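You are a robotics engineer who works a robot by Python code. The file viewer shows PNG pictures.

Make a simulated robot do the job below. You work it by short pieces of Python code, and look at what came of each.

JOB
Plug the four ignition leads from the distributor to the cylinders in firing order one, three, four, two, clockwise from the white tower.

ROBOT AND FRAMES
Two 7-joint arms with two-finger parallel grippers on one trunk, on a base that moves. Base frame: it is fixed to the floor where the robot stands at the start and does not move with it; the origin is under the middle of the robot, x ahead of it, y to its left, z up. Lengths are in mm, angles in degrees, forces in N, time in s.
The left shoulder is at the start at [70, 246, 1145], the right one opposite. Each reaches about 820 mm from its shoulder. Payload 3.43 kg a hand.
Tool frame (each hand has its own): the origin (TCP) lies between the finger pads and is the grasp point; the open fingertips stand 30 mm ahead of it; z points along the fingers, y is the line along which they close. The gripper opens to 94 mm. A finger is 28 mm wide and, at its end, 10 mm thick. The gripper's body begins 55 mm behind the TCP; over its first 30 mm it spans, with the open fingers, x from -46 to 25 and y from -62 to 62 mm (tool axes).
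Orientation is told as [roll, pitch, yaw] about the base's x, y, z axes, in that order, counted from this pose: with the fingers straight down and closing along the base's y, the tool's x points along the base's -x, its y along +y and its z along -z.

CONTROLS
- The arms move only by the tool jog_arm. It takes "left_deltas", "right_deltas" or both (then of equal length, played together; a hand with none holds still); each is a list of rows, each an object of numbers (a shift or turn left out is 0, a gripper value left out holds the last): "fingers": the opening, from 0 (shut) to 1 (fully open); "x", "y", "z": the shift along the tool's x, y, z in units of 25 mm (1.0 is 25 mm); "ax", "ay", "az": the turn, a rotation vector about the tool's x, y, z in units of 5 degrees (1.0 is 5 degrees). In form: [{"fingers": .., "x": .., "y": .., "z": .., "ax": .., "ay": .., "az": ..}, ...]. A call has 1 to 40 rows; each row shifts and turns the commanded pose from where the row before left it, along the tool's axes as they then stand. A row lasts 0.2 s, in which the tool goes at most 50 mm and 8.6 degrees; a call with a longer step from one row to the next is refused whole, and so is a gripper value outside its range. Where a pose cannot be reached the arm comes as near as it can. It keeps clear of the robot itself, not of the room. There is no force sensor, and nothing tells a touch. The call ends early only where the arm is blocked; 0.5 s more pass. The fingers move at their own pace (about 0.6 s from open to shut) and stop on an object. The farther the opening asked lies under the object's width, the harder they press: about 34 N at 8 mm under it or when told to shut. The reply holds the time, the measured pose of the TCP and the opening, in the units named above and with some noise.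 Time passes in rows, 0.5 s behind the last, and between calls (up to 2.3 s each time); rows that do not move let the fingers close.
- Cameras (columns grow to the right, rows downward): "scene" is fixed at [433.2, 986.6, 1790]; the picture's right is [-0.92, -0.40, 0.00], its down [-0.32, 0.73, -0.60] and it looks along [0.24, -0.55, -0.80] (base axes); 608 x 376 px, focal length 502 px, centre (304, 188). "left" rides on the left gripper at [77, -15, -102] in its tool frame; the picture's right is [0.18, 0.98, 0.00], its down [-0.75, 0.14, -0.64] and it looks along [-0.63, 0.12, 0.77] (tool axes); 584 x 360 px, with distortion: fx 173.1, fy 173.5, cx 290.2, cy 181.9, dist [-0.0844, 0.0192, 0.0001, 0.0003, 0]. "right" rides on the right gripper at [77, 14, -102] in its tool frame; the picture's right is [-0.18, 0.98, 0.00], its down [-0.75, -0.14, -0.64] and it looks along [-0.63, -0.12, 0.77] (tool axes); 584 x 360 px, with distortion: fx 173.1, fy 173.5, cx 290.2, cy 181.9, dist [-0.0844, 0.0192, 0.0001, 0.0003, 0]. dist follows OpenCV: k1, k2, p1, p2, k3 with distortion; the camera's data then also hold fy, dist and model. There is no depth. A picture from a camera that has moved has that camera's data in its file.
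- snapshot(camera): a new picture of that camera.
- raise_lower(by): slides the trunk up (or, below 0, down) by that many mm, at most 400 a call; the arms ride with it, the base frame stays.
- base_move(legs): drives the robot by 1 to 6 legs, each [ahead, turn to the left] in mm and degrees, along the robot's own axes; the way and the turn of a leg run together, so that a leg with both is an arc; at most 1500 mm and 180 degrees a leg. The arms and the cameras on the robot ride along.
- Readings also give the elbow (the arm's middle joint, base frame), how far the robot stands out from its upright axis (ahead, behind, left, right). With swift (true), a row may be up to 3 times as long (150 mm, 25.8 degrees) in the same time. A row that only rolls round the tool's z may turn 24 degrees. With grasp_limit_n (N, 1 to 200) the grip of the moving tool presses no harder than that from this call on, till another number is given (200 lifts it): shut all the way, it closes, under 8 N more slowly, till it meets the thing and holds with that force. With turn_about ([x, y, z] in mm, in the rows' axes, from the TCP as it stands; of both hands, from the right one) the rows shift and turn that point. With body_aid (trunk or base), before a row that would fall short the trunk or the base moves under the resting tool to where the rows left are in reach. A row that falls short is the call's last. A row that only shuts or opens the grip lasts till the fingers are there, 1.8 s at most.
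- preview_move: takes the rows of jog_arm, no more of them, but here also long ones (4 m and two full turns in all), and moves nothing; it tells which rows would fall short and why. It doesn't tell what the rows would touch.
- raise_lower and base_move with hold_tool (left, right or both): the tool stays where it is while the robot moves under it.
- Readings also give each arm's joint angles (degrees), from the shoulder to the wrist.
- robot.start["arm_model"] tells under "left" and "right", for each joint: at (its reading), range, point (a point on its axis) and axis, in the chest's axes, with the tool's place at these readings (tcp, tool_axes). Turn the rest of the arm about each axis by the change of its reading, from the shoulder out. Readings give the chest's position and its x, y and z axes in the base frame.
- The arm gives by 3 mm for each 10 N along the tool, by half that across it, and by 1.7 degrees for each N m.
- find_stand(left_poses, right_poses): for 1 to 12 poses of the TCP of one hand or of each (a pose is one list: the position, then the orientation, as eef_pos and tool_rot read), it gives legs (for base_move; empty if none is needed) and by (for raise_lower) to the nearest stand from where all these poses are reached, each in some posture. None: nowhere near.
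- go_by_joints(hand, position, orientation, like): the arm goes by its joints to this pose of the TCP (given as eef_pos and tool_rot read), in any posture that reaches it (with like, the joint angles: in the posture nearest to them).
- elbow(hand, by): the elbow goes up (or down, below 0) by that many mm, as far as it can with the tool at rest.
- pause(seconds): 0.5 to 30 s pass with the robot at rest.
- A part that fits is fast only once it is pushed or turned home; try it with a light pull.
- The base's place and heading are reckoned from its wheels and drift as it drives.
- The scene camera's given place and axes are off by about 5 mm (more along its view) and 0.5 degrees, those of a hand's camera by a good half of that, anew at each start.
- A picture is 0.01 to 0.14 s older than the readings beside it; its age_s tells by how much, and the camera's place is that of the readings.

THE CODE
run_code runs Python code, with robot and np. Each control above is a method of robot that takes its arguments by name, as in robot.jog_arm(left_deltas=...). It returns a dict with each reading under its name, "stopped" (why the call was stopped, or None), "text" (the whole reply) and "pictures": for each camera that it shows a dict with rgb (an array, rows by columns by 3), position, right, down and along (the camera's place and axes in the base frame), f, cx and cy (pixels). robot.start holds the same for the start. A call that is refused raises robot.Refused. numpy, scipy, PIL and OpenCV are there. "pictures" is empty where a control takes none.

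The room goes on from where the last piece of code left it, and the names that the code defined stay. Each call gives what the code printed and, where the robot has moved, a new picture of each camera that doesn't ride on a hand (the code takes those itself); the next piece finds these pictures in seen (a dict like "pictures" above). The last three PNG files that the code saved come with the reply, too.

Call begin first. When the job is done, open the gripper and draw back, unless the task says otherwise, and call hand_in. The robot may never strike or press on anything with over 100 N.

Request:
begin()

```text
The code runs in /workdir/runs/start0.
time_s: 0.0
left_eef_pos: [346.0, 450.2, 1151.0]
left_tool_rot: [0.1, -0.1, -0.1]
left_grip_width: 94.3
left_joint angles: [168.6, -15.2, -48.4, 113.4, 44.1, -84.5, -29.7]
left_elbow: [145.1, 191.7, 1420.0]
right_eef_pos: [359.0, 1.7, 1188.8]
right_tool_rot: [0.0, 0.1, 0.0]
right_grip_width: 93.9
right_joint angles: [131.0, 20.8, 88.1, 100.3, 90.7, 117.3, -138.6]
right_elbow: [280.4, -320.3, 1329.6]
trunk travel left (down, up): [-725.0, 115.0]
robot x, y, heading: [0.7, -2.5, 0.1]
stands out: [418.0, 272.0, 512.0, 378.0]
chest position: [1.1, -0.6, 1145.3]
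chest axes: [[1.0, 0.0, -0.0001], [0.0, 1.0, -0.0001], [0.0001, 0.0001, 1.0]]
at 0 s; pictures: scene
```

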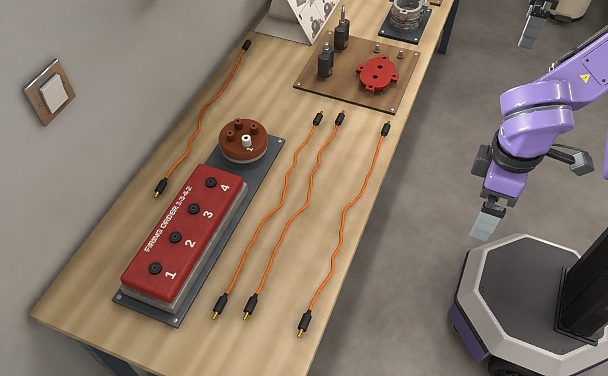

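```python
from PIL import Image
import cv2, json
print({k:(v if k not in('pictures','text') else None) for k,v in robot.start.items()})
for c in ['scene','left','right']:
    r=robot.snapshot(camera=c)
    p=r['pictures'][c]
    print(c,{k:v for k,v in p.items() if k!='rgb'})
    im=Image.fromarray(p['rgb']); im=im.resize((im.width*2,im.height*2),Image.LANCZOS); im.save(f'{c}.png')
```

```text
{'stopped': None, 'text': None, 'time_s': 0.0, 'left_eef_pos': [346.0, 450.2, 1151.0], 'left_tool_rot': [0.1, -0.1, -0.1], 'left_grip_width': 94.3, 'left_joint angles': [168.6, -15.2, -48.4, 113.4, 44.1, -84.5, -29.7], 'left_elbow': [145.1, 191.7, 1420.0], 'right_eef_pos': [359.0, 1.7, 1188.8], 'right_tool_rot': [0.0, 0.1, 0.0], 'right_grip_width': 93.9, 'right_joint angles': [131.0, 20.8, 88.1, 100.3, 90.7, 117.3, -138.6], 'right_elbow': [280.4, -320.3, 1329.6], 'trunk travel left (down, up)': [-725.0, 115.0], 'robot x, y, heading': [0.7, -2.5, 0.1], 'stands out': [418.0, 272.0, 512.0, 378.0], 'chest position': [1.1, -0.6, 1145.3], 'chest axes': [[1.0, 0.0, -0.0001], [0.0, 1.0, -0.0001], [0.0001, 0.0001, 1.0]], 'pictures': None, 'arm_model': {'left': {'at': [168.62, -15.19, -48.43, 113.43, 44.05, -84.47, -29.68], 'range': [[-66.0, 170.0], [-23.0, 147.0], [-147.0, 147.0], [2.0, 144.0], [-164.0, 164.0], [-164.0, 164.0], [-172.0, 172.0]], 'point': [[69.9, 177.0, 0.1], [69.9, 246.2, 0.1], [86.4, 223.4, 82.3], [145.4, 191.7, 275.9], [218.3, 275.1, 268.1], [344.9, 449.5, 195.4], [345.0, 449.6, 140.4]], 'axis': [[0.0, -1.0, -0.0001], [-0.9804, 0.0, 0.1971], [-0.1902, 0.2622, -0.9461], [-0.6992, 0.6403, 0.318], [-0.5567, -0.7667, 0.3198], [0.4268, -0.7539, 0.4994], [-0.0018, -0.002, 1.0]], 'slides': [False, False, False, False, False, False, False], 'tcp': [345.2, 449.9, 5.4], 'tool_axes':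 [[-1.0, 0.0013, -0.0018], [0.0013, 1.0, 0.002], [0.0018, 0.002, -1.0]]}, 'right': {'at': [130.97, 20.81, 88.07, 100.29, 90.68, 117.32, -138.6], 'range': [[-66.0, 170.0], [-23.0, 147.0], [-147.0, 147.0], [2.0, 144.0], [-164.0, 164.0], [-164.0, 164.0], [-172.0, 172.0]], 'point': [[69.9, -177.2, 0.1], [69.9, -246.4, 0.1], [131.2, -277.2, 53.3], [282.8, -321.5, 183.7], [322.0, -221.8, 212.8], [358.2, 1.7, 234.3], [358.2, 1.8, 179.3]], 'axis': [[0.0, -1.0, -0.0001], [0.6558, 0.0001, -0.755], [0.7057, -0.3553, 0.613], [-0.6464, 0.0314, 0.7624], [0.1593, 0.9827, 0.0946], [-0.5731, 0.65, -0.4991], [-0.0009, 0.0008, -1.0]], 'slides': [False, False, False, False, False, False, False], 'tcp': [358.1, 1.9, 44.3], 'tool_axes': [[-1.0, 0.0, 0.0009], [0.0, 1.0, 0.0008], [-0.0009, 0.0008, -1.0]]}}}
scene {'position': array([ 433.2,  986.6, 1790. ]), 'right': array([-0.9153, -0.4028,  0.    ]), 'down': array([-0.321 ,  0.7295, -0.6039]), 'along': array([ 0.2432, -0.5528, -0.7971]), 'f': 502.1, 'cx': 304.0, 'cy': 188.0, 'age_s': 0.076}
left {'position': array([ 268.6,  436.3, 1251.4]), 'right': array([-0.1819,  0.9833,  0.0024]), 'down': array([0.754 , 0.138 , 0.6423]), 'along': array([ 0.6313,  0.1186, -0.7665]), 'f': 173.1, 'cx': 290.2, 'cy': 181.9, 'fy': 173.5, 'dist': array([-0.0844,  0.0192,  0.0001,  0.0003,  0.    ]), 'model': 'radial', 'age_s': 0.027}
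right {'position': array([ 281.1,   16.1, 1291.1]), 'right': array([1.843e-01, 9.829e-01, 2.000e-04]), 'down': array([ 0.7547, -0.1416,  0.6407]), 'along': array([ 0.6297, -0.1179, -0.7679]), 'f': 173.1, 'cx': 290.2, 'cy': 181.9, 'fy': 173.5, 'dist': array([-0.0844,  0.0192,  0.0001,  0.0003,  0.    ]), 'model': 'radial', 'age_s': 0.032}
at 0 s; pictures: scene.png, left.png, right.png
```

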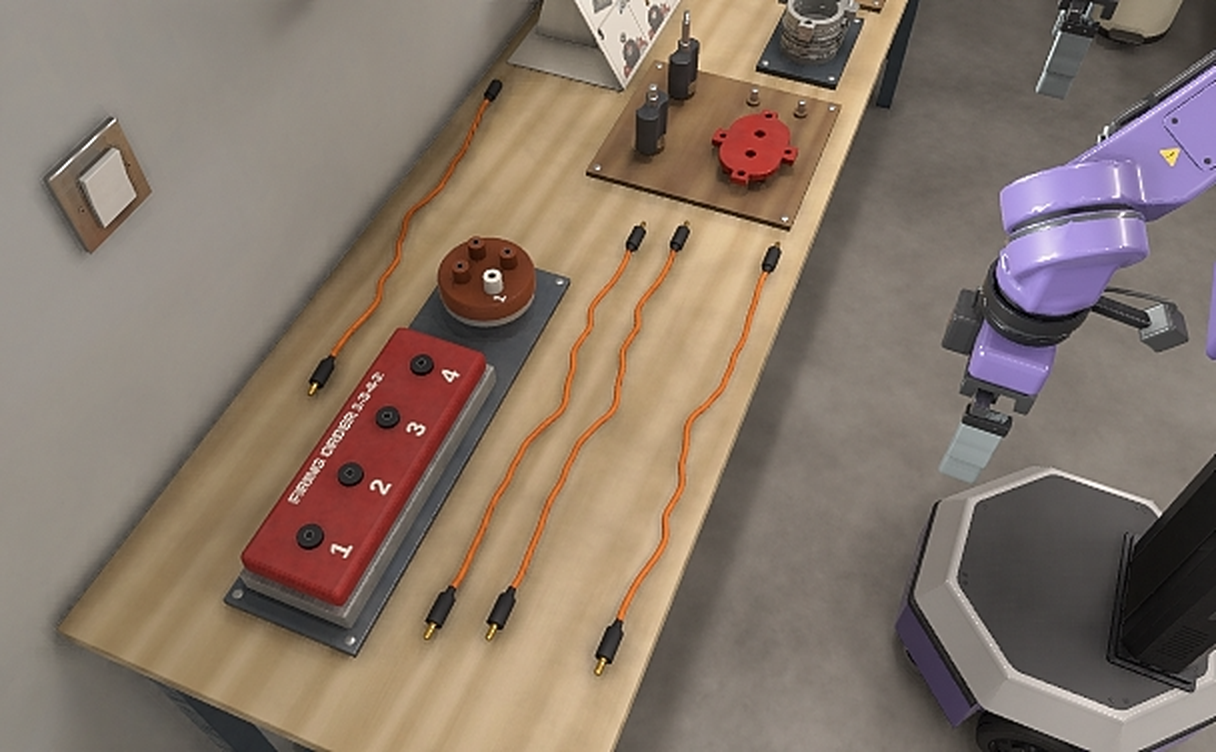

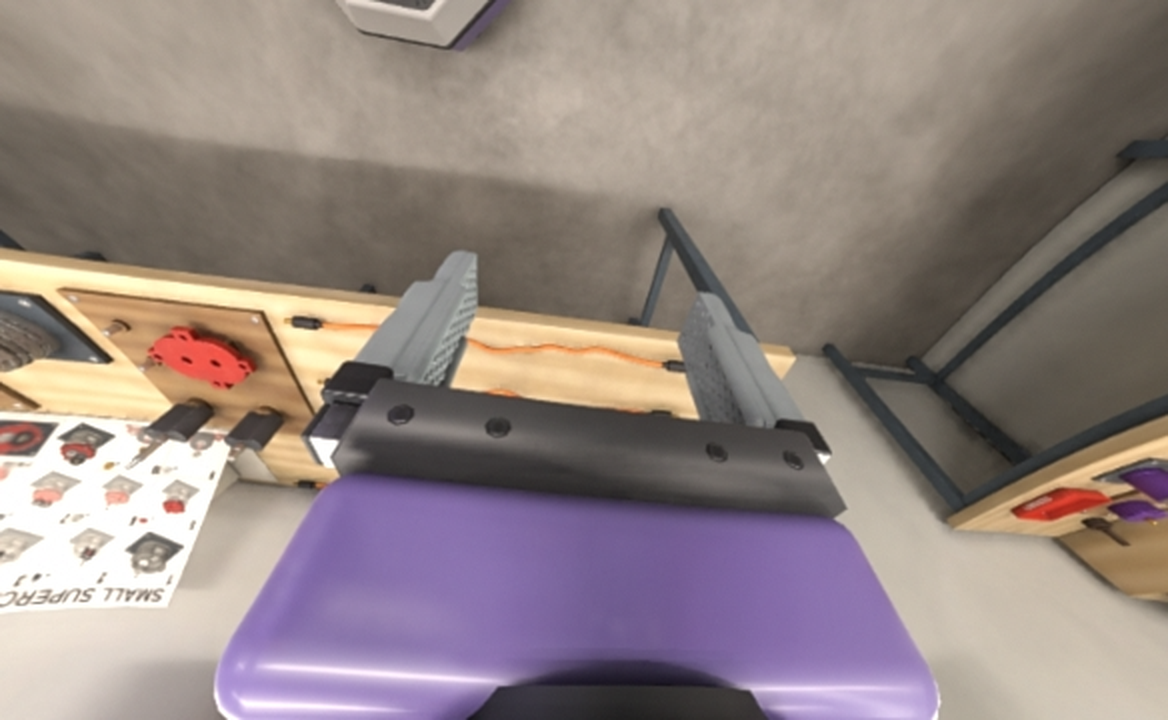

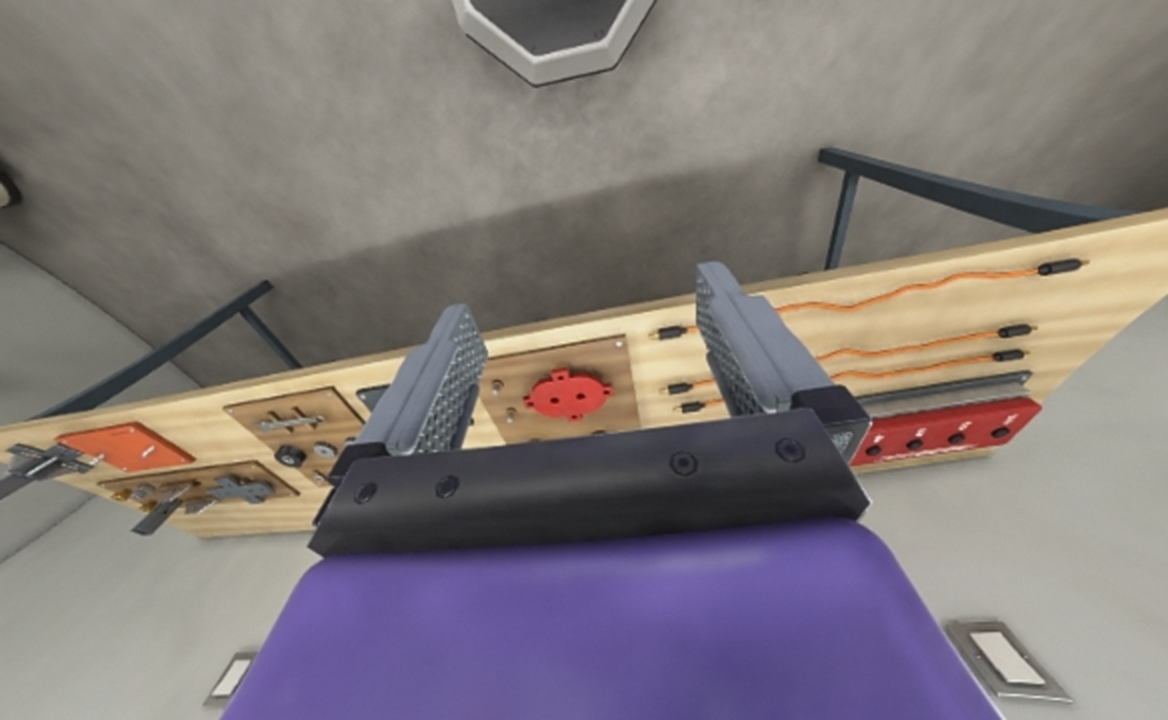

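```python
from scipy.spatial.transform import Rotation as Rot
from scipy.optimize import least_squares
np.set_printoptions(precision=2,suppress=True,linewidth=160)
def ray(p,u,v):
    if 'dist' in p:
        K=np.array([[p['f'],0,p['cx']],[0,p['fy'],p['cy']],[0,0,1.]])
        xy=cv2.undistortPointsIter(np.array([[[u,v]]],float),K,np.array(p['dist'],float),None,None,(3,100,1e-9))[0,0]
    else: xy=[(u-p['cx'])/p['f'],(v-p['cy'])/p['f']]
    d=xy[0]*np.array(p['right'])+xy[1]*np.array(p['down'])+np.array(p['along'])
    return np.array(p['position'],float),d/np.linalg.norm(d)
def proj(p,X):
    X=np.atleast_2d(np.array(X,float))-p['position']
    z=X@p['along']; x=X@p['right']/z; y=X@p['down']/z
    if 'dist' in p:
        k1,k2,p1,p2,k3=p['dist']; r2=x*x+y*y; s=1+k1*r2+k2*r2*r2+k3*r2**3
        x,y=x*s+2*p1*x*y+p2*(r2+2*x*x), y*s+p1*(r2+2*y*y)+2*p2*x*y
    o=np.stack([p['f']*x+p['cx'],p.get('fy',p['f'])*y+p['cy']],1)
    return o[0] if len(o)==1 else o
def onz(p,u,v,z):
    o,d=ray(p,u,v); return o+d*(z-o[2])/d[2]
def tri(obs):
    A=np.zeros((3,3));b=np.zeros(3)
    for p,u,v in obs:
        o,d=ray(p,u,v);M=np.eye(3)-np.outer(d,d);A+=M;b+=M@o
    X=np.linalg.solve(A,b)
    return X,[np.round(proj(p,X)-[u,v],1).tolist() for p,u,v in obs]
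def snap(c): return robot.snapshot(camera=c)['pictures'][c]
def show(p,name,s=2,box=None,grid=0,marks=()):
    im=Image.fromarray(p['rgb'])
    if box is None: box=(0,0,im.width,im.height)
    box=[int(b) for b in box]
    im=im.crop(box); im=im.resize((int(im.width*s),int(im.height*s)),Image.BICUBIC)
    a=np.array(im)
    if grid:
        for u in range((box[0]//grid+1)*grid,box[2],grid):
            x=int((u-box[0]+.5)*s); cv2.line(a,(x,0),(x,10),(0,255,255),1); cv2.putText(a,str(u),(x-12,22),0,0.4,(0,255,255),1)
        for v in range((box[1]//grid+1)*grid,box[3],grid):
            y=int((v-box[1]+.5)*s); cv2.line(a,(0,y),(10,y),(0,255,255),1); cv2.putText(a,str(v),(12,y+4),0,0.4,(0,255,255),1)
    for m in marks:
        x=int(round((m[0]-box[0]+.5)*s)); y=int(round((m[1]-box[1]+.5)*s)); cv2.drawMarker(a,(x,y),(0,255,0),cv2.MARKER_CROSS,9,1)
    Image.fromarray(a).save(name+'.png')
S0=snap('scene');L0=snap('left');R0=snap('right')
print(tri([(S0,305,319),(R0,530,133.5)]))
print(tri([(S0,385.5,129),(R0,335,166),(L0,153,161.5)]))
print(tri([(S0,220,303.5),(R0,504,177.5)]))
print(tri([(S0,155,268),(R0,501,216)]))
print(tri([(S0,210.5,182),(R0,437,225)]))
show(S0,'a',5,(100,90,330,340),20)
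```

```text
(array([581.54, 637.84, 869.93]), [[1.5, 1.3], [-1.0, 1.4]])
(array([598.39,  93.39, 857.78]), [[0.5, 3.3], [-0.6, -0.3], [-2.0, 2.4]])
(array([748.27, 674.83, 867.05]), [[1.0, 1.2], [-0.4, 0.8]])
(array([877.16, 682.83, 931.48]), [[0.5, 0.7], [-0.2, 0.4]])
(array([886.01, 458.13, 929.25]), [[0.5, 0.9], [-0.2, 0.5]])
at 0 s; pictures: a.png
```

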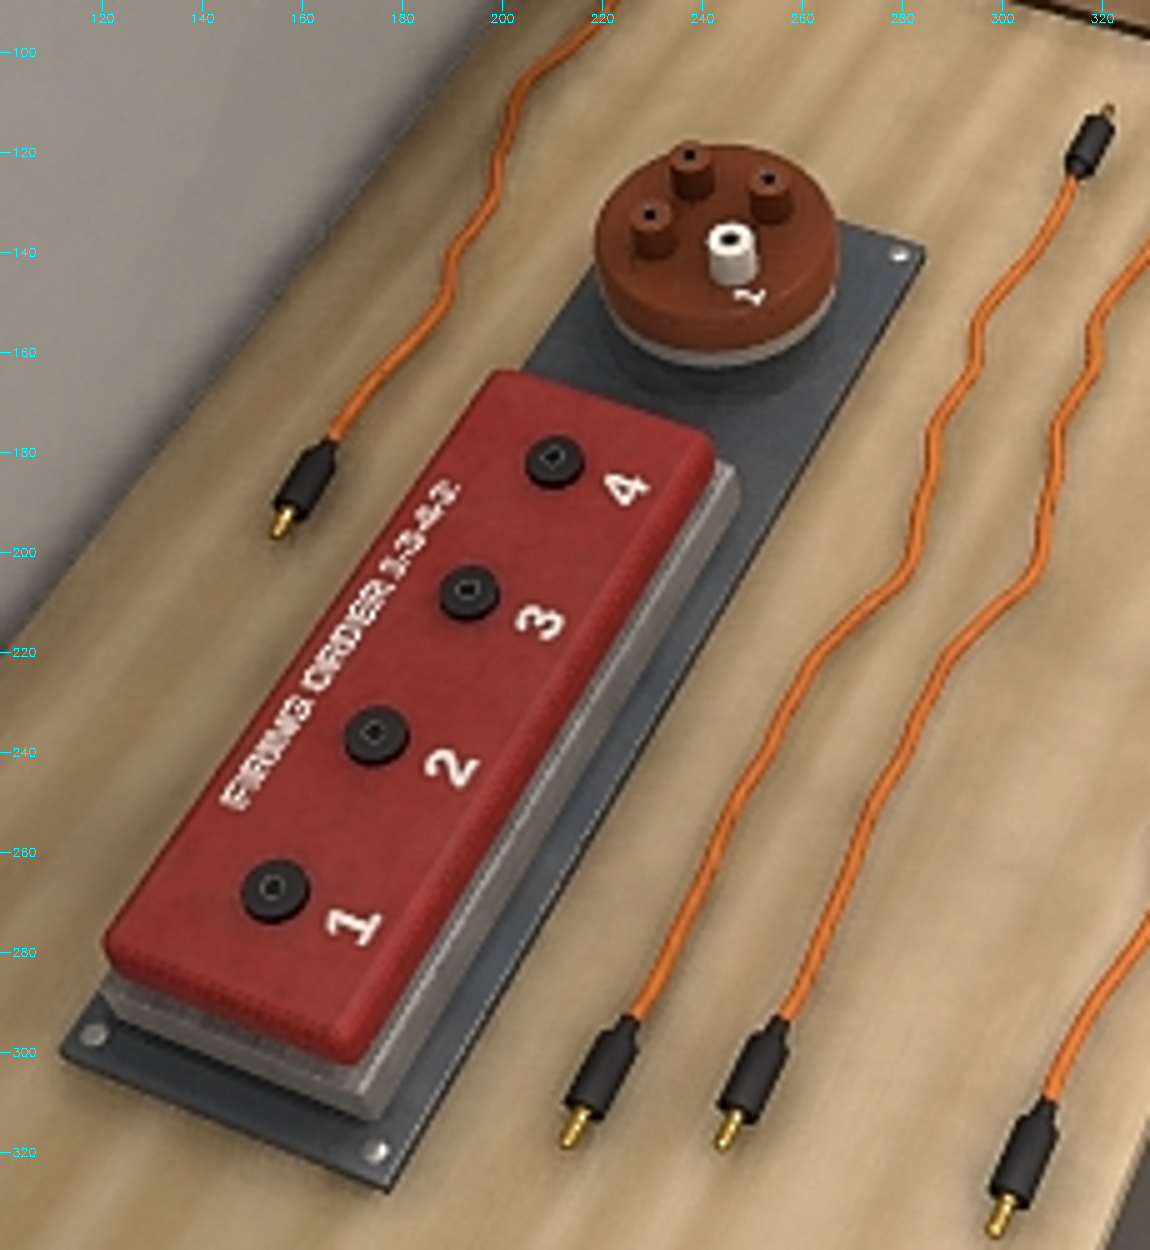

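```python
for n,u,v,z in [('tbl back-left',30,316,855),('tbl front',305,376,855),('tbl front2',440,40,855),('tbl back2',260,20,855),
 ('white',245.6,137.3,965),('t3',229.5,132.5,965),('t4',237.3,120.4,965),('t2',253.2,125.2,965),
 ('c1',154,267,930),('c2',174.2,236,930),('c3',193,207.3,930),('c4',210,180.6,930),
 ('plate',112,300,860),('plate',177,327.5,860),('plate',284,140,860),
 ('A left tip',299,336,864),('A right tip',389,121,864),('B left tip',244.5,319,864),('B right tip',343.5,111,864),('C left tip',213,319,864),('C right tip',321.5,111,864),('D left tip',154.5,197,864),('D right boot',248,41,864),
 ('board',293,87,860),('board',395,113,860),('poster',254,32,855),('poster',311,44,855)]:
    print(n,onz(S0,u,v,z))
```

```text
tbl back-left [1082.9   842.06  855.  ]
tbl front [543.94 730.32 855.  ]
tbl front2 [ 568.97 -337.81  855.  ]
tbl back2 [1110.15 -210.11  855.  ]
white [861.4  337.01 965.  ]
t3 [901.41 338.58 965.  ]
t4 [903.46 297.93 965.  ]
t2 [863.05 296.83 965.  ]
c1 [882.55 680.35 930.  ]
c2 [885.05 605.38 930.  ]
c3 [887.37 529.81 930.  ]
c4 [890.68 453.99 930.  ]
plate [953.79 751.01 860.  ]
plate [804.79 747.34 860.  ]
plate [823.56 223.73 860.  ]
A left tip [582.95 669.65 864.  ]
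A right tip [602.61  58.25 864.  ]
B left tip [693.07 681.31 864.  ]
B right tip [722.93  71.28 864.  ]
C left tip [748.77 705.82 864.  ]
C right tip [775.64  94.48 864.  ]
D left tip [1017.71  505.46  864.  ]
D right boot [1088.95  -90.41  864.  ]
board [884.45  35.82 860.  ]
board [597.99  19.93 860.  ]
poster [1099.13 -147.63  855.  ]
poster [ 916.51 -163.8   855.  ]
at 0 s; pictures: none, as the robot has not moved
```

```python
print('other bench corner',onz(L0,474,260,855),onz(L0,584,200,855),'leg foot',onz(L0,414,174,0),onz(L0,562,77,0))
print('our leg foot',onz(L0,332,106,0),onz(R0,411,77,0),onz(R0,133,142,0), 'corner',onz(L0,396,174,855))
print('base front',onz(R0,268,42,250),onz(R0,306,34,250),onz(S0,447,315,250),onz(S0,463,250,250))
show(S0,'a',4,(430,0,608,376),20)
```

```text
other bench corner [ 968.69 1610.44  855.  ] [ 489.34 1539.97  855.  ] leg foot [ 992.3 1765.9    0. ] [  92.64 2225.86    0.  ]
our leg foot [565.35 792.08   0.  ] [586.68 787.3    0.  ] [  649.87 -1432.9      0.  ] corner [508.5  801.09 855.  ]
base front [251.37 -87.49 250.  ] [254.33  97.21 250.  ] [273.22 203.51 250.  ] [280.76 -56.25 250.  ]
at 0 s; pictures: a.png
```

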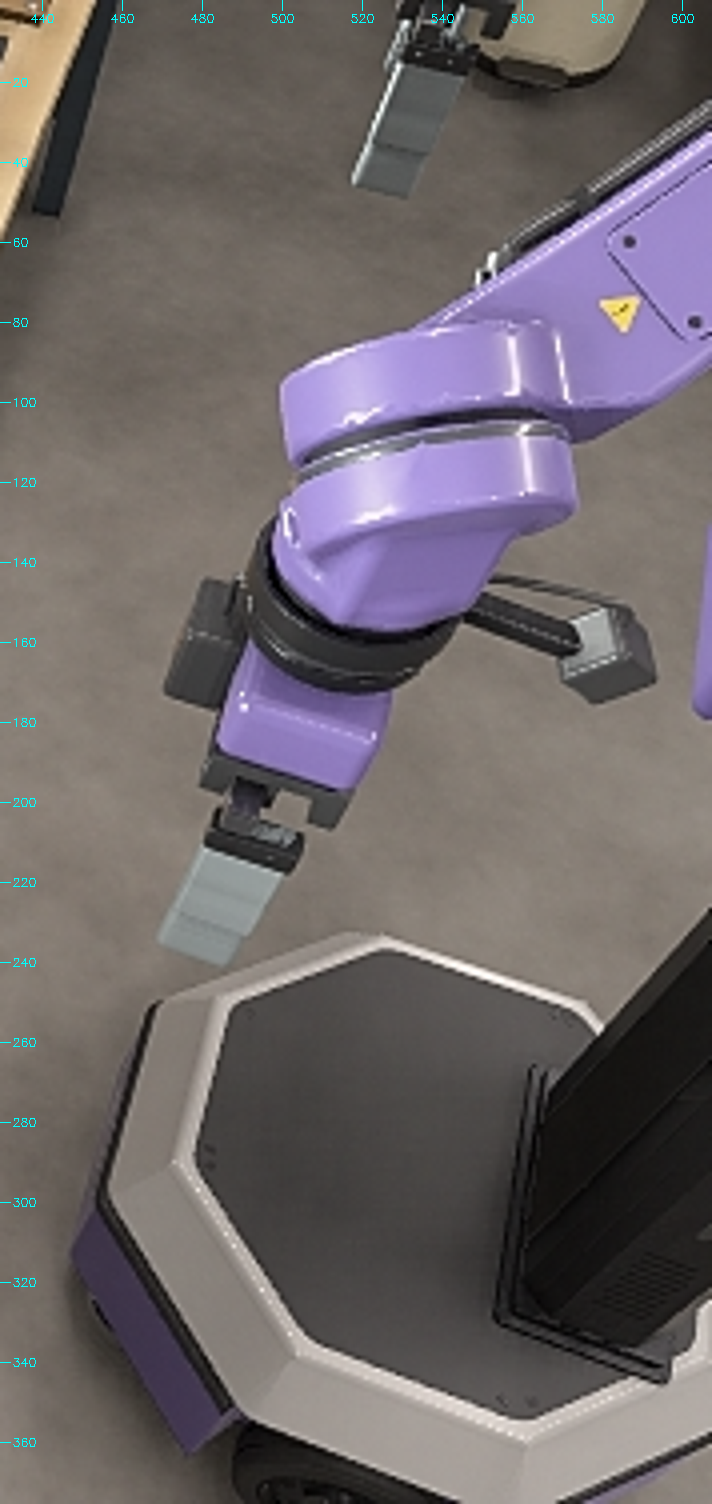

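```python
r=robot.base_move(legs=[[0,57],[470,0],[0,-56]])
print(r['text'])
```

```text
time_s: 8.0
left_eef_pos: [559.3, 865.7, 1149.2]
left_tool_rot: [0.1, -0.2, 3.4]
left_grip_width: 94.3
left_joint angles: [168.7, -15.1, -48.3, 113.4, 43.9, -84.5, -29.5]
left_elbow: [374.9, 596.7, 1418.1]
right_eef_pos: [599.7, 421.9, 1188.6]
right_tool_rot: [0.0, 0.1, 3.5]
right_grip_width: 93.9
right_joint angles: [130.9, 20.7, 88.1, 100.3, 90.7, 117.3, -138.5]
right_elbow: [542.9, 91.3, 1329.9]
trunk travel left (down, up): [-725.0, 115.0]
robot x, y, heading: [240.3, 397.6, 3.3]
stands out: [418.0, 272.0, 512.0, 377.0]
chest position: [242.4, 396.6, 1144.2]
chest axes: [[0.9982, 0.0604, -0.0001], [-0.0604, 0.9982, -0.0005], [0.0001, 0.0005, 1.0]]
at 8 s; pictures: scene
```

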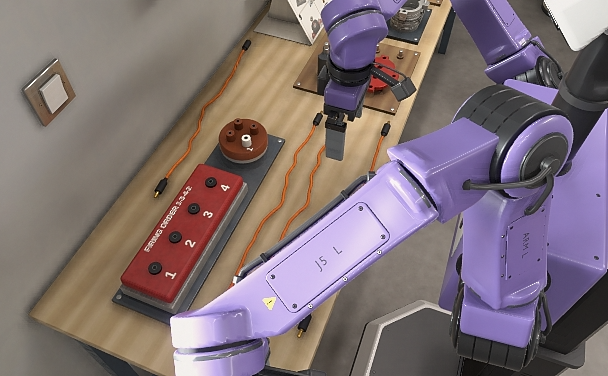

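```python
RD=np.diag([-1.,1,-1])
def rpy2R(a): return Rot.from_euler('xyz',a,degrees=True).as_matrix()@RD
def R2rpy(R): return Rot.from_matrix(R@RD).as_euler('xyz',degrees=True)
ST={}
def upd(r):
    for k,v in r.items():
        if k not in('pictures','text'): ST[k]=v
    if r.get('stopped'): print('STOPPED:',r['stopped'])
    return r
upd(r)
def pose(h): return np.array(ST[h+'_eef_pos'],float),rpy2R(ST[h+'_tool_rot'])
def mkrows(p0,R0,way,step=30,ast=6):
    rows=[];p,R=p0,R0
    for (p1,R1) in way:
        p1=np.array(p1,float)
        rv=Rot.from_matrix(R.T@R1).as_rotvec()
        n=int(max(1,np.ceil(np.linalg.norm(p1-p)/step),np.ceil(np.degrees(np.linalg.norm(rv))/ast)))
        dp=(p1-p)/n; dR=Rot.from_rotvec(rv/n).as_matrix()
        for i in range(n):
            d=R.T@dp/25; a=np.degrees(rv/n)/5
            rows.append(dict(x=float(d[0]),y=float(d[1]),z=float(d[2]),ax=float(a[0]),ay=float(a[1]),az=float(a[2])))
            R=R@dR
        p,R=p1,R1
    return rows
def jog(h,rows,**k):
    for i in range(0,len(rows),40):
        r=upd(robot.jog_arm(**{h+'_deltas':rows[i:i+40]},**k))
        if r.get('stopped'): print(r['text']); break
    return r
def stat(h):
    print(h,ST[h+'_eef_pos'],ST[h+'_tool_rot'],'w',ST[h+'_grip_width'],'q',ST[h+'_joint angles'],'el',ST[h+'_elbow'])
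def goto(h,p,R=None,step=30,ast=6,f=None,via=(),quiet=False):
    p0,R0_=pose(h)
    if R is None: R=R0_
    rows=mkrows(p0,R0_,list(via)+[(p,R)],step,ast)
    if f is not None: rows[0]['fingers']=f
    r=jog(h,rows)
    p1,R1=pose(h)
    if not quiet: print(h,'err',p1-np.array(p),np.degrees(Rot.from_matrix(R1@R.T).as_rotvec()),'q',ST[h+'_joint angles'])
    return r
def prev(h,way):
    p0,R0_=pose(h)
    r=robot.preview_move(**{h+'_deltas':mkrows(p0,R0_,way,150,30)})
    print(r['text'])
def snap(c):
    r=robot.snapshot(camera=c); upd(r); p=dict(r['pictures'][c]); p['cam']=c
    if c!='scene': p['tp'],p['tR']=pose(c)
    return p
r=robot.snapshot(camera='right'); print(r.keys()); print(r['text'])
prev('right',[([880,330,1080],rpy2R([0,0,0]))])
prev('right',[([860,330,1060],rpy2R([0,20,0]))])
```

```text
dict_keys(['stopped', 'text', 'taken', 'pictures'])
taken
right hand would fall short: row 3 (row 3: joint 7 at its end (1 is at the shoulder); short by 29.0 mm and 0.0 degrees; another posture of the arm reaches the last pose; with body_aid the robot looks for a place from which the rows are in reach)
right hand would fall short: row 3 (row 3: joint 7 at its end (1 is at the shoulder); short by 96.0 mm and 6.0 degrees; the last pose is in reach with the trunk moved by 50.0 mm; with body_aid the robot looks for a place from which the rows are in reach)
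at 8 s; pictures: scene
```

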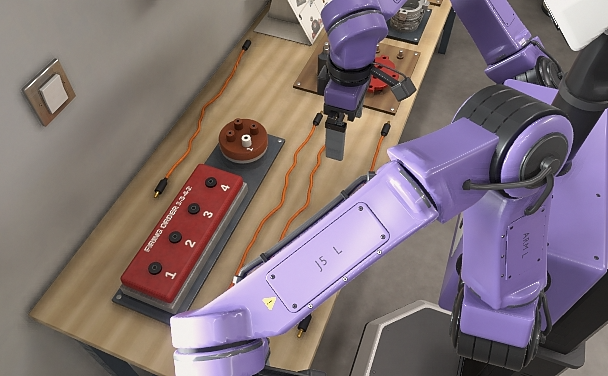

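```python
AM=robot.start['arm_model']
def chest():
    return np.array(ST['chest position'],float),np.array(ST['chest axes'],float).T
def rotm(a,t):
    x,y,z=a;c=np.cos(t);s=np.sin(t);C=1-c
    return np.array([[c+x*x*C,x*y*C-z*s,x*z*C+y*s],[y*x*C+z*s,c+y*y*C,y*z*C-x*s],[z*x*C-y*s,z*y*C+x*s,c+z*z*C]])
_M={h:(np.array(AM[h]['at']),np.array(AM[h]['point']),np.array([np.array(a)/np.linalg.norm(a) for a in AM[h]['axis']]),np.array(AM[h]['tcp']),np.array(AM[h]['tool_axes']).T,np.array(AM[h]['range'])) for h in AM}
def fk(h,q,ch=None,full=False):
    at,P,A,tcp,TA,rg=_M[h]
    t,R=chest() if ch is None else ch
    pts=[];axs=[]
    for i in range(7):
        pts.append(R@P[i]+t);axs.append(R@A[i])
        Ri=rotm(A[i],np.radians(q[i]-at[i]))
        t=t+R@(P[i]-Ri@P[i]);R=R@Ri
    if full: return R@tcp+t,R@TA,np.array(pts),np.array(axs)
    return R@tcp+t,R@TA
def ik(h,p,R,q0,ch=None,it=60,cen=0.0):
    rg=_M[h][5];q=np.array(q0,float);p=np.array(p,float)
    for k in range(it):
        pp,RR,pts,axs=fk(h,q,ch,True)
        e=np.r_[p-pp,200*Rot.from_matrix(R@RR.T).as_rotvec()]
        if np.linalg.norm(e)<0.3 and (cen==0 or k>25): return q,True
        J=np.vstack([np.cross(axs,pp-pts).T,200*axs.T])
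        Ji=J.T@np.linalg.inv(J@J.T+25*np.eye(6))
        dq=np.degrees(Ji@e)
        if cen and k<it-10:
            m1=q-rg[:,0];m2=rg[:,1]-q
            g=np.exp(-m1/20)-np.exp(-m2/20)
            dq+=cen*(np.eye(7)-Ji@J)@g
        dq*=min(1,20/max(1e-9,np.abs(dq).max()))
        q=np.clip(q+dq,rg[:,0],rg[:,1])
    return q,np.linalg.norm(e)<1
def margin(h,q): rg=_M[h][5]; return float(np.min(np.minimum(q-rg[:,0],rg[:,1]-q)))
def sols(h,p,R,n=24,ch=None,pr=True):
    rg=_M[h][5];rs=np.random.RandomState(0);out=[]
    for i in range(n):
        q,ok=ik(h,p,R,rs.uniform(rg[:,0]*.8,rg[:,1]*.8),ch,80,15)
        if ok and all(np.abs(q-o).max()>25 for o in out): out.append(q)
    out.sort(key=lambda q:-margin(h,q))
    if pr:
        for q in out: print('  ',np.round(q),'m',round(margin(h,q)),'elbow',np.round(fk(h,q,ch,True)[2][3]))
    return out
for h in['left','right']: print(fk(h,ST[h+'_joint angles'])[0],pose(h)[0])
def toolR(z,x):
    z=np.array(z,float);z/=np.linalg.norm(z);x=np.array(x,float);x-=z*(x@z);x/=np.linalg.norm(x)
    return np.stack([x,np.cross(z,x),z],1)
al=np.radians(20);sa,ca=np.sin(al),np.cos(al)
print('L pick');sols('left',[700,650,885],toolR([0,sa,-ca],[0,-1,0]))
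print('L ins front');sols('left',[865,600,960],toolR([ca,0,-sa],[0,0,1]))
print('L ins left');sols('left',[900,360,1000],toolR([0,-ca,-sa],[0,0,1]))
print('R pick');sols('right',[720,100,885],toolR([0,-sa,-ca],[0,1,0]))
print('R ins front');sols('right',[845,330,1000],toolR([ca,0,-sa],[0,0,1]))
print('R ins right');sols('right',[900,280,1000],toolR([0,ca,-sa],[0,0,1]));
```

```text
[ 559.87  866.35 1149.32] [ 559.3  865.7 1149.2]
[ 599.25  420.71 1187.91] [ 599.7  421.9 1188.6]
L pick
   [131.  16.  25. 108.  96.  64. -51.] m 36 elbow [ 522.  728. 1310.]
   [116.  36.  46. 108.  66.  90. -55.] m 36 elbow [ 520.  812. 1233.]
   [ 89.  46.  78. 108.  36. 117. -70.] m 36 elbow [ 506.  850. 1134.]
   [136.   4.  16. 108. -38. -53. 153.] m 19 elbow [ 518.  671. 1332.]
   [  83.   47.   85.  108.  -66. -122. -169.] m 3 elbow [ 502.  851. 1116.]
L ins front
   [125.  21.  25. 110.  -7.  60. 126.] m 34 elbow [ 532.  751. 1282.]
   [ 80.  50.  82. 110. -14.  66.  74.] m 34 elbow [ 490.  861. 1102.]
   [ 113.   37.   43.  110. -155.  -63.  -42.] m 9 elbow [ 520.  818. 1219.]
   [  76.   50.   86.  110. -158.  -66.  -73.] m 6 elbow [ 487.  861. 1093.]
L ins left
   [  77.    2.  107.   31.  116.   79. -106.] m 25 elbow [ 583.  647. 1090.]
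   [ 94.  -2.  46.  31.  49. -77. 101.] m 21 elbow [ 588.  634. 1145.]
   [  99.  -11.    9.   31. -137.   86. -132.] m 12 elbow [ 584.  602. 1161.]
   [ 99. -13.   5.  31.  97. -87.  98.] m 10 elbow [ 584.  598. 1161.]
R pick
   [134.  35.  20. 112.  83.  70. -54.] m 32 elbow [ 531.   10. 1293.]
   [117.  54.  44. 112.  56.  96. -62.] m 32 elbow [ 515.  -57. 1211.]
   [ 89.  63.  78. 112.  34. 116. -74.] m 32 elbow [ 500.  -79. 1136.]
   [  48.   58.  126.  112.   -0.  143. -100.] m 21 elbow [ 481.  -70. 1041.]
   [139.  17.   7. 112. -46. -52. 152.] m 20 elbow [ 537.   87. 1334.]
   [138. -12.  -9. 112.  -2. -34. 113.] m 11 elbow [ 534.  221. 1337.]
R ins front
   [ 115.   28.   51.  114. -133.  -83.  -37.] m 30 elbow [ 583.   56. 1241.]
   [119.  24.  46. 114.   2.  81. 100.] m 30 elbow [ 580.   71. 1261.]
   [ 88.  39.  79. 114. -16.  92.  69.] m 30 elbow [ 580.   12. 1130.]
R ins right
   [ 96.  35.  61.  55.  27. -79. 101.] m 53 elbow [ 587.   24. 1157.]
   [109.  23.  25.  55.  66. -86.  90.] m 46 elbow [ 598.   69. 1208.]
   [  73.   37.  108.   55.  120.   84. -109.] m 39 elbow [ 575.   17. 1081.]
   [ 112.    8.   -4.   55.  102. -101.   88.] m 31 elbow [ 606.  130. 1224.]
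   [ 69.  36. 118.  55. -19. -87. 124.] m 29 elbow [ 574.   22. 1066.]
   [ 112.   12.    3.   55. -146.   96. -151.] m 18 elbow [ 604.  113. 1223.]
   [  59.   -9. -143.   55.  -82. -149.  157.] m 4 elbow [ 583.  200. 1014.]
   [  86.  -21.  -83.   55. -144. -154.  134.] m 2 elbow [ 602.  246. 1119.]
at 8 s; pictures: none, as the robot has not moved
```

```python
def front(al,yaw=0):
    a=np.radians(al);Rz=Rot.from_euler('z',yaw,degrees=True).as_matrix()
    return Rz@toolR([np.cos(a),0,-np.sin(a)],[np.sin(a),0,np.cos(a)])
def jpath(h,q1,n=8):
    q0=np.array(ST[h+'_joint angles'])
    for t in np.linspace(0,1,n+1):
        p,R,pts,_=fk(h,q0+t*(q1-q0),None,True)
        print(np.round(p),'cam',np.round(p+R@[77,0,-102]),'wrist',np.round(pts[5]),'el',np.round(pts[3]))
def gbj(h,p,R,like):
    r=upd(robot.go_by_joints(hand=h,position=[float(v) for v in p],orientation=[float(v) for v in R2rpy(R)],like=[float(v) for v in like]));stat(h);return r
qR,ok=ik('right',[790,300,1100],front(50),[119,24,46,100,2,81,100],cen=10);print(qR,ok);jpath('right',qR)
qL,ok=ik('left',[790,620,1100],front(50),[125,21,25,100,-7,60,126],cen=10);print(qL,ok);jpath('left',qL)
sols('left',[790,620,1100],front(50));
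```

```text
[128.78  41.13  66.02 115.74  53.27  83.5   55.94] True
[ 599.  421. 1188.] cam [ 523.  416. 1290.] wrist [ 600.  421. 1378.] el [ 544.   93. 1328.]
[ 632.  408. 1174.] cam [ 550.  435. 1268.] wrist [ 612.  407. 1363.] el [ 544.   81. 1323.]
[ 662.  394. 1161.] cam [ 589.  448. 1251.] wrist [ 624.  393. 1348.] el [ 543.   68. 1319.]
[ 691.  379. 1150.] cam [ 634.  450. 1240.] wrist [ 635.  378. 1332.] el [ 542.   56. 1314.]
[ 716.  362. 1139.] cam [ 680.  440. 1235.] wrist [ 645.  363. 1315.] el [ 541.   44. 1308.]
[ 739.  346. 1129.] cam [ 722.  417. 1234.] wrist [ 653.  347. 1298.] el [ 538.   32. 1302.]
[ 759.  330. 1119.] cam [ 754.  384. 1235.] wrist [ 659.  332. 1281.] el [ 536.   20. 1296.]
[ 776.  314. 1110.] cam [ 774.  343. 1234.] wrist [ 664.  316. 1263.] el [ 532.    8. 1290.]
[ 790.  300. 1100.] cam [ 783.  300. 1228.] wrist [ 668.  300. 1246.] el [ 528.   -3. 1283.]
[155.33  35.29  31.88 115.49  82.1   48.3   51.59] True
[ 560.  866. 1149.] cam [ 483.  862. 1251.] wrist [ 560.  866. 1339.] el [ 376.  597. 1420.]
[ 638.  838. 1105.] cam [ 545.  822. 1191.] wrist [ 600.  850. 1291.] el [ 386.  626. 1421.]
[ 705.  799. 1075.] cam [ 605.  769. 1149.] wrist [ 631.  823. 1249.] el [ 396.  654. 1418.]
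[ 757.  757. 1060.] cam [ 660.  711. 1129.] wrist [ 654.  789. 1217.] el [ 403.  682. 1413.]
[ 794.  718. 1057.] cam [ 709.  660. 1132.] wrist [ 669.  749. 1197.] el [ 409.  708. 1406.]
[ 816.  685. 1062.] cam [ 748.  624. 1152.] wrist [ 678.  709. 1190.] el [ 414.  735. 1396.]
[ 822.  659. 1072.] cam [ 776.  607. 1179.] wrist [ 680.  672. 1197.] el [ 416.  760. 1385.]
[ 813.  638. 1084.] cam [ 788.  608. 1206.] wrist [ 677.  641. 1216.] el [ 416.  785. 1371.]
[ 790.  620. 1100.] cam [ 783.  620. 1228.] wrist [ 668.  620. 1246.] el [ 413.  808. 1357.]
   [122.  55.  72. 115. -82. -80. -96.] m 29 elbow [ 451.  876. 1237.]
   [134.  51.  58. 115.  60.  71.  43.] m 29 elbow [ 440.  865. 1273.]
   [ 94.  55. 103. 115. -85. -98. -94.] m 29 elbow [ 471.  879. 1163.]
   [100.  56.  96. 116.  39.  94.  30.] m 28 elbow [ 467.  881. 1179.]
   [163.  22.  21. 115. 100.  34.  51.] m 7 elbow [ 399.  753. 1395.]
   [ 165.   15.   16.  115.  -54.  -27. -119.] m 5 elbow [ 392.  721. 1409.]
   [ 168.    2.    9.  115.  -21.  -17. -150.] m 2 elbow [ 384.  656. 1422.]
   [ 170.  -18.   -1.  115. -135.   22.  -43.] m 0 elbow [ 381.  561. 1409.]
   [170. -15.   0. 115.  48. -20. 153.] m 0 elbow [ 381.  574. 1413.]
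at 8 s; pictures: none, as the robot has not moved
```

```python
gbj('right',[790,300,1100],front(50),qR)
gbj('left',[790,620,1100],front(50),[134,51,58,115,60,71,43])
L1=snap('left');R1=snap('right');show(L1,'a',2.5,grid=50);show(R1,'b',2.5,grid=50)
```

```text
right [788.7, 299.6, 1099.8] [-0.2, 39.9, 180.0] w 93.9 q [128.1, 41.6, 66.7, 115.9, 52.7, 83.9, 55.7] el [530.2, -5.2, 1280.8]
left [790.4, 620.3, 1099.9] [-0.2, 39.9, -180.0] w 94.3 q [134.4, 50.9, 57.3, 115.6, 60.4, 71.4, 43.6] el [435.8, 865.7, 1276.0]
at 16 s; pictures: scene, a.png, b.png
```

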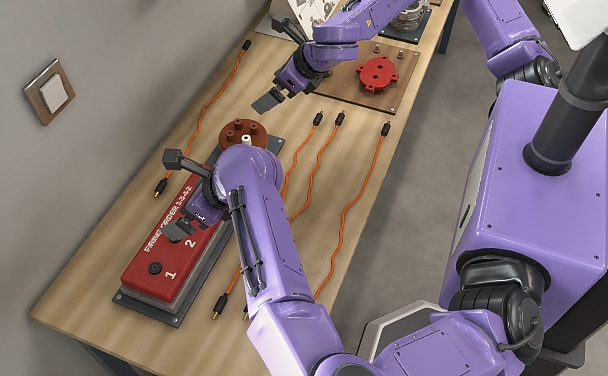

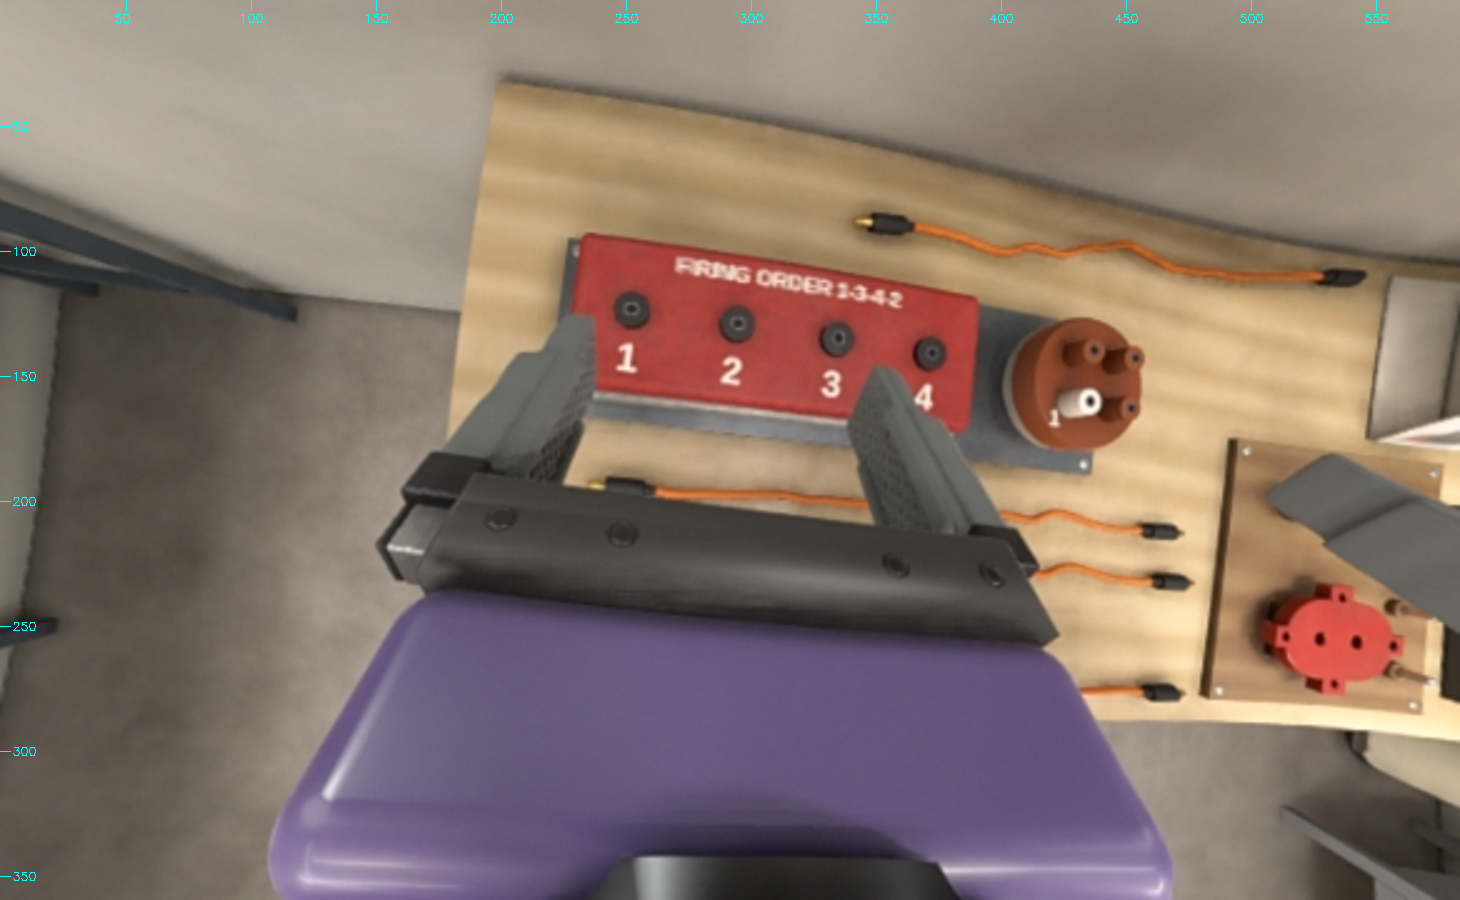

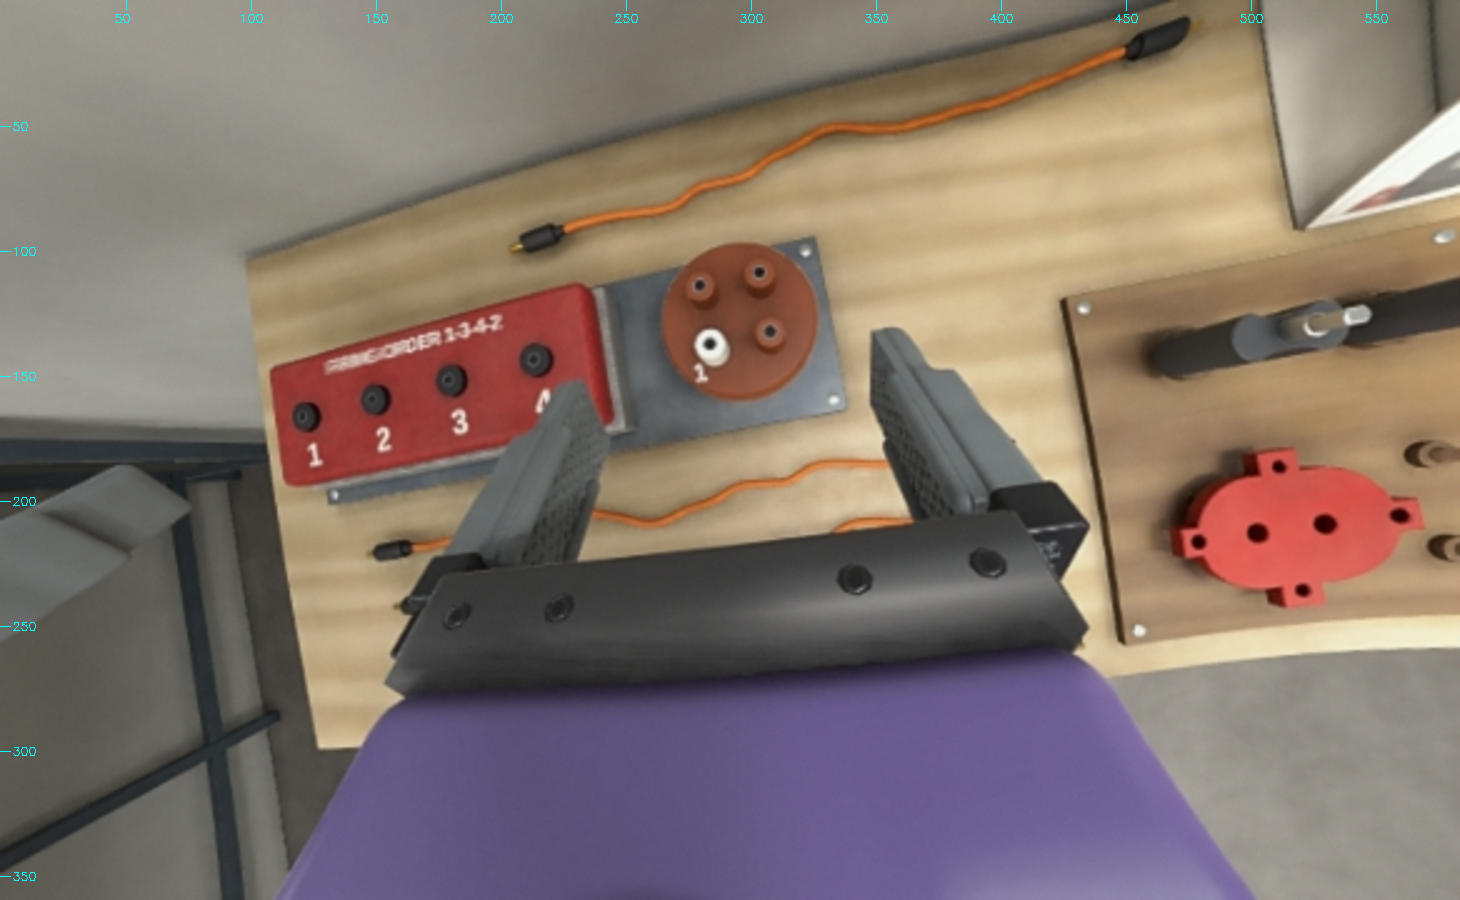

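```python
f=lambda x,y:((x+.5)/2.5-.5,(y+.5)/2.5-.5)
ptsL=dict(c1=f(631,308),c2=f(737,323),c3=f(837,338),c4=f(931,352),t1=f(1090,401),t3=f(1094,350),t4=f(1135,357),t2=f(1132,408),s1=f(1084,464),b1=f(1247,451),b2=f(1218,690))
ptsR=dict(c1=f(303,416),c2=f(373,398),c3=f(450,379),c4=f(534,358),t1=f(709,344),t3=f(699,285),t4=f(759,272),t2=f(770,331),s1=f(833,400),b1=f(1084,308),b2=f(1139,630))
W={}
for k in ptsL:
    W[k],e=tri([(L1,*ptsL[k]),(R1,*ptsR[k])]);print(k,W[k],e)
for k,a,b in [('Dboot',f(889,223),f(540,237)),('Dboot2',f(1343,277),f(1162,39)),('corner',f(498,80),f(246,259)),('Cboot',f(628,486),f(392,550))]:
    print(k,tri([(L1,*a),(R1,*b)]))
```

```text
c1 [873.63 678.12 930.11] [[-0.2, 1.4], [-0.5, -1.1]]
c2 [876.74 604.72 928.68] [[-0.2, 1.3], [-0.4, -1.1]]
c3 [879.76 530.82 927.25] [[-0.3, 1.4], [-0.4, -1.3]]
c4 [882.93 456.14 927.83] [[-0.4, 1.6], [-0.5, -1.6]]
t1 [866.53 321.15 940.72] [[-0.6, 1.9], [-0.4, -2.3]]
t3 [907.8  322.4  940.25] [[-0.7, 1.7], [-0.4, -2.0]]
t4 [909.89 280.81 939.58] [[-0.9, 1.9], [-0.4, -2.4]]
t2 [868.09 279.41 941.  ] [[-0.7, 1.8], [-0.4, -2.3]]
s1 [825.34 234.88 864.24] [[-0.4, 2.0], [-0.4, -2.4]]
b1 [870.01  22.32 864.17] [[-0.6, 1.8], [-0.2, -2.5]]
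b2 [607.71  19.05 869.  ] [[1.0, 2.2], [-1.3, -2.6]]
Dboot (array([1015.32,  473.89,  863.29]), [[-0.5, 1.4], [-0.5, -1.4]])
Dboot2 (array([1086.3 ,  -82.75,  857.42]), [[-2.5, 2.3], [1.3, -4.2]])
corner (array([1081.32,  836.35,  853.16]), [[0.0, 0.4], [-0.2, -0.3]])
Cboot (array([746.27, 667.98, 868.5 ]), [[-0.3, 2.0], [-0.1, -1.7]])
at 16 s; pictures: none, as the robot has not moved
```

```python
V=[L1,R1]
def simpath(h,way,ch=None,pr=True):
    q=np.array(ST[h+'_joint angles']);p,R=pose(h);okall=True
    for p1,R1_ in way:
        p1=np.array(p1,float);rv=Rot.from_matrix(R.T@R1_).as_rotvec();n=int(max(1,np.linalg.norm(p1-p)/40,np.degrees(np.linalg.norm(rv))/10));mm=999;okk=True
        for i in range(1,n+1):
            q,ok=ik(h,p+(p1-p)*i/n,R@Rot.from_rotvec(rv*i/n).as_matrix(),q,ch,30,2);okk&=ok;mm=min(mm,margin(h,q))
        if pr: print(np.round(p1),okk,round(mm),np.round(q),'el',np.round(fk(h,q,ch,True)[2][3]))
        p,R=p1,R1_;okall&=okk
    return okall
wayR=[([860,300,1010],front(50)),([885,300,1005],front(70)),([860,300,990],front(25)),([880,290,990],front(25,45)),([880,290,1010],front(55,45)),([870,320,1000],front(45,-20)),([850,300,1030],front(40,0))]
wayL=[([860,650,1000],front(50)),([885,650,995],front(70)),([860,660,980],front(25)),([870,620,985],front(25,-45)),([870,620,1000],front(55,-45)),([860,640,990],front(45,20))]
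simpath('right',wayR);simpath('left',wayL)
```

```text
[ 860.  300. 1010.] True 33 [114.  36.  64. 103.  45.  73.  59.] el [ 570.   20. 1232.]
[ 885.  300. 1005.] True 51 [111.  28.  67.  81.  71.  81.  32.] el [ 590.   60. 1228.]
[860. 300. 990.] True 31 [111.  36.  55. 113.   3.  77.  88.] el [ 575.   20. 1218.]
[880. 290. 990.] True 30 [112.  51.  50. 103.  21.   4.  79.] el [ 533.  -42. 1204.]
[ 880.  290. 1010.] True 25 [142.   2.   6.  91.  45. -32. 119.] el [ 530.  162. 1354.]
[ 870.  320. 1000.] False 0 [145. -23. -12. 102.  65. -16. 172.] el [ 498.  273. 1349.]
[ 850.  300. 1030.] False 0 [155. -17.  11. 111.  56.  12. 140.] el [ 465.  252. 1382.]
[ 860.  650. 1000.] True 32 [116.  48.  58. 102.  54.  58.  46.] el [ 484.  855. 1225.]
[885. 650. 995.] True 57 [113.  34.  59.  78.  81.  72.  16.] el [ 527.  803. 1231.]
[860. 660. 980.] True 32 [107.  55.  56. 112.   2.  54.  83.] el [ 466.  880. 1184.]
[870. 620. 985.] True 34 [117.  50.  41.  95.  30. -16.  78.] el [ 475.  866. 1215.]
[ 870.  620. 1000.] True 33 [137.  14.  10.  86.  31. -37. 120.] el [ 508.  722. 1331.]
[860. 640. 990.] False 0 [143. -23.  -8. 102.  59.  -4. 162.] el [ 487.  548. 1342.]
at 16 s; pictures: none, as the robot has not moved
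```

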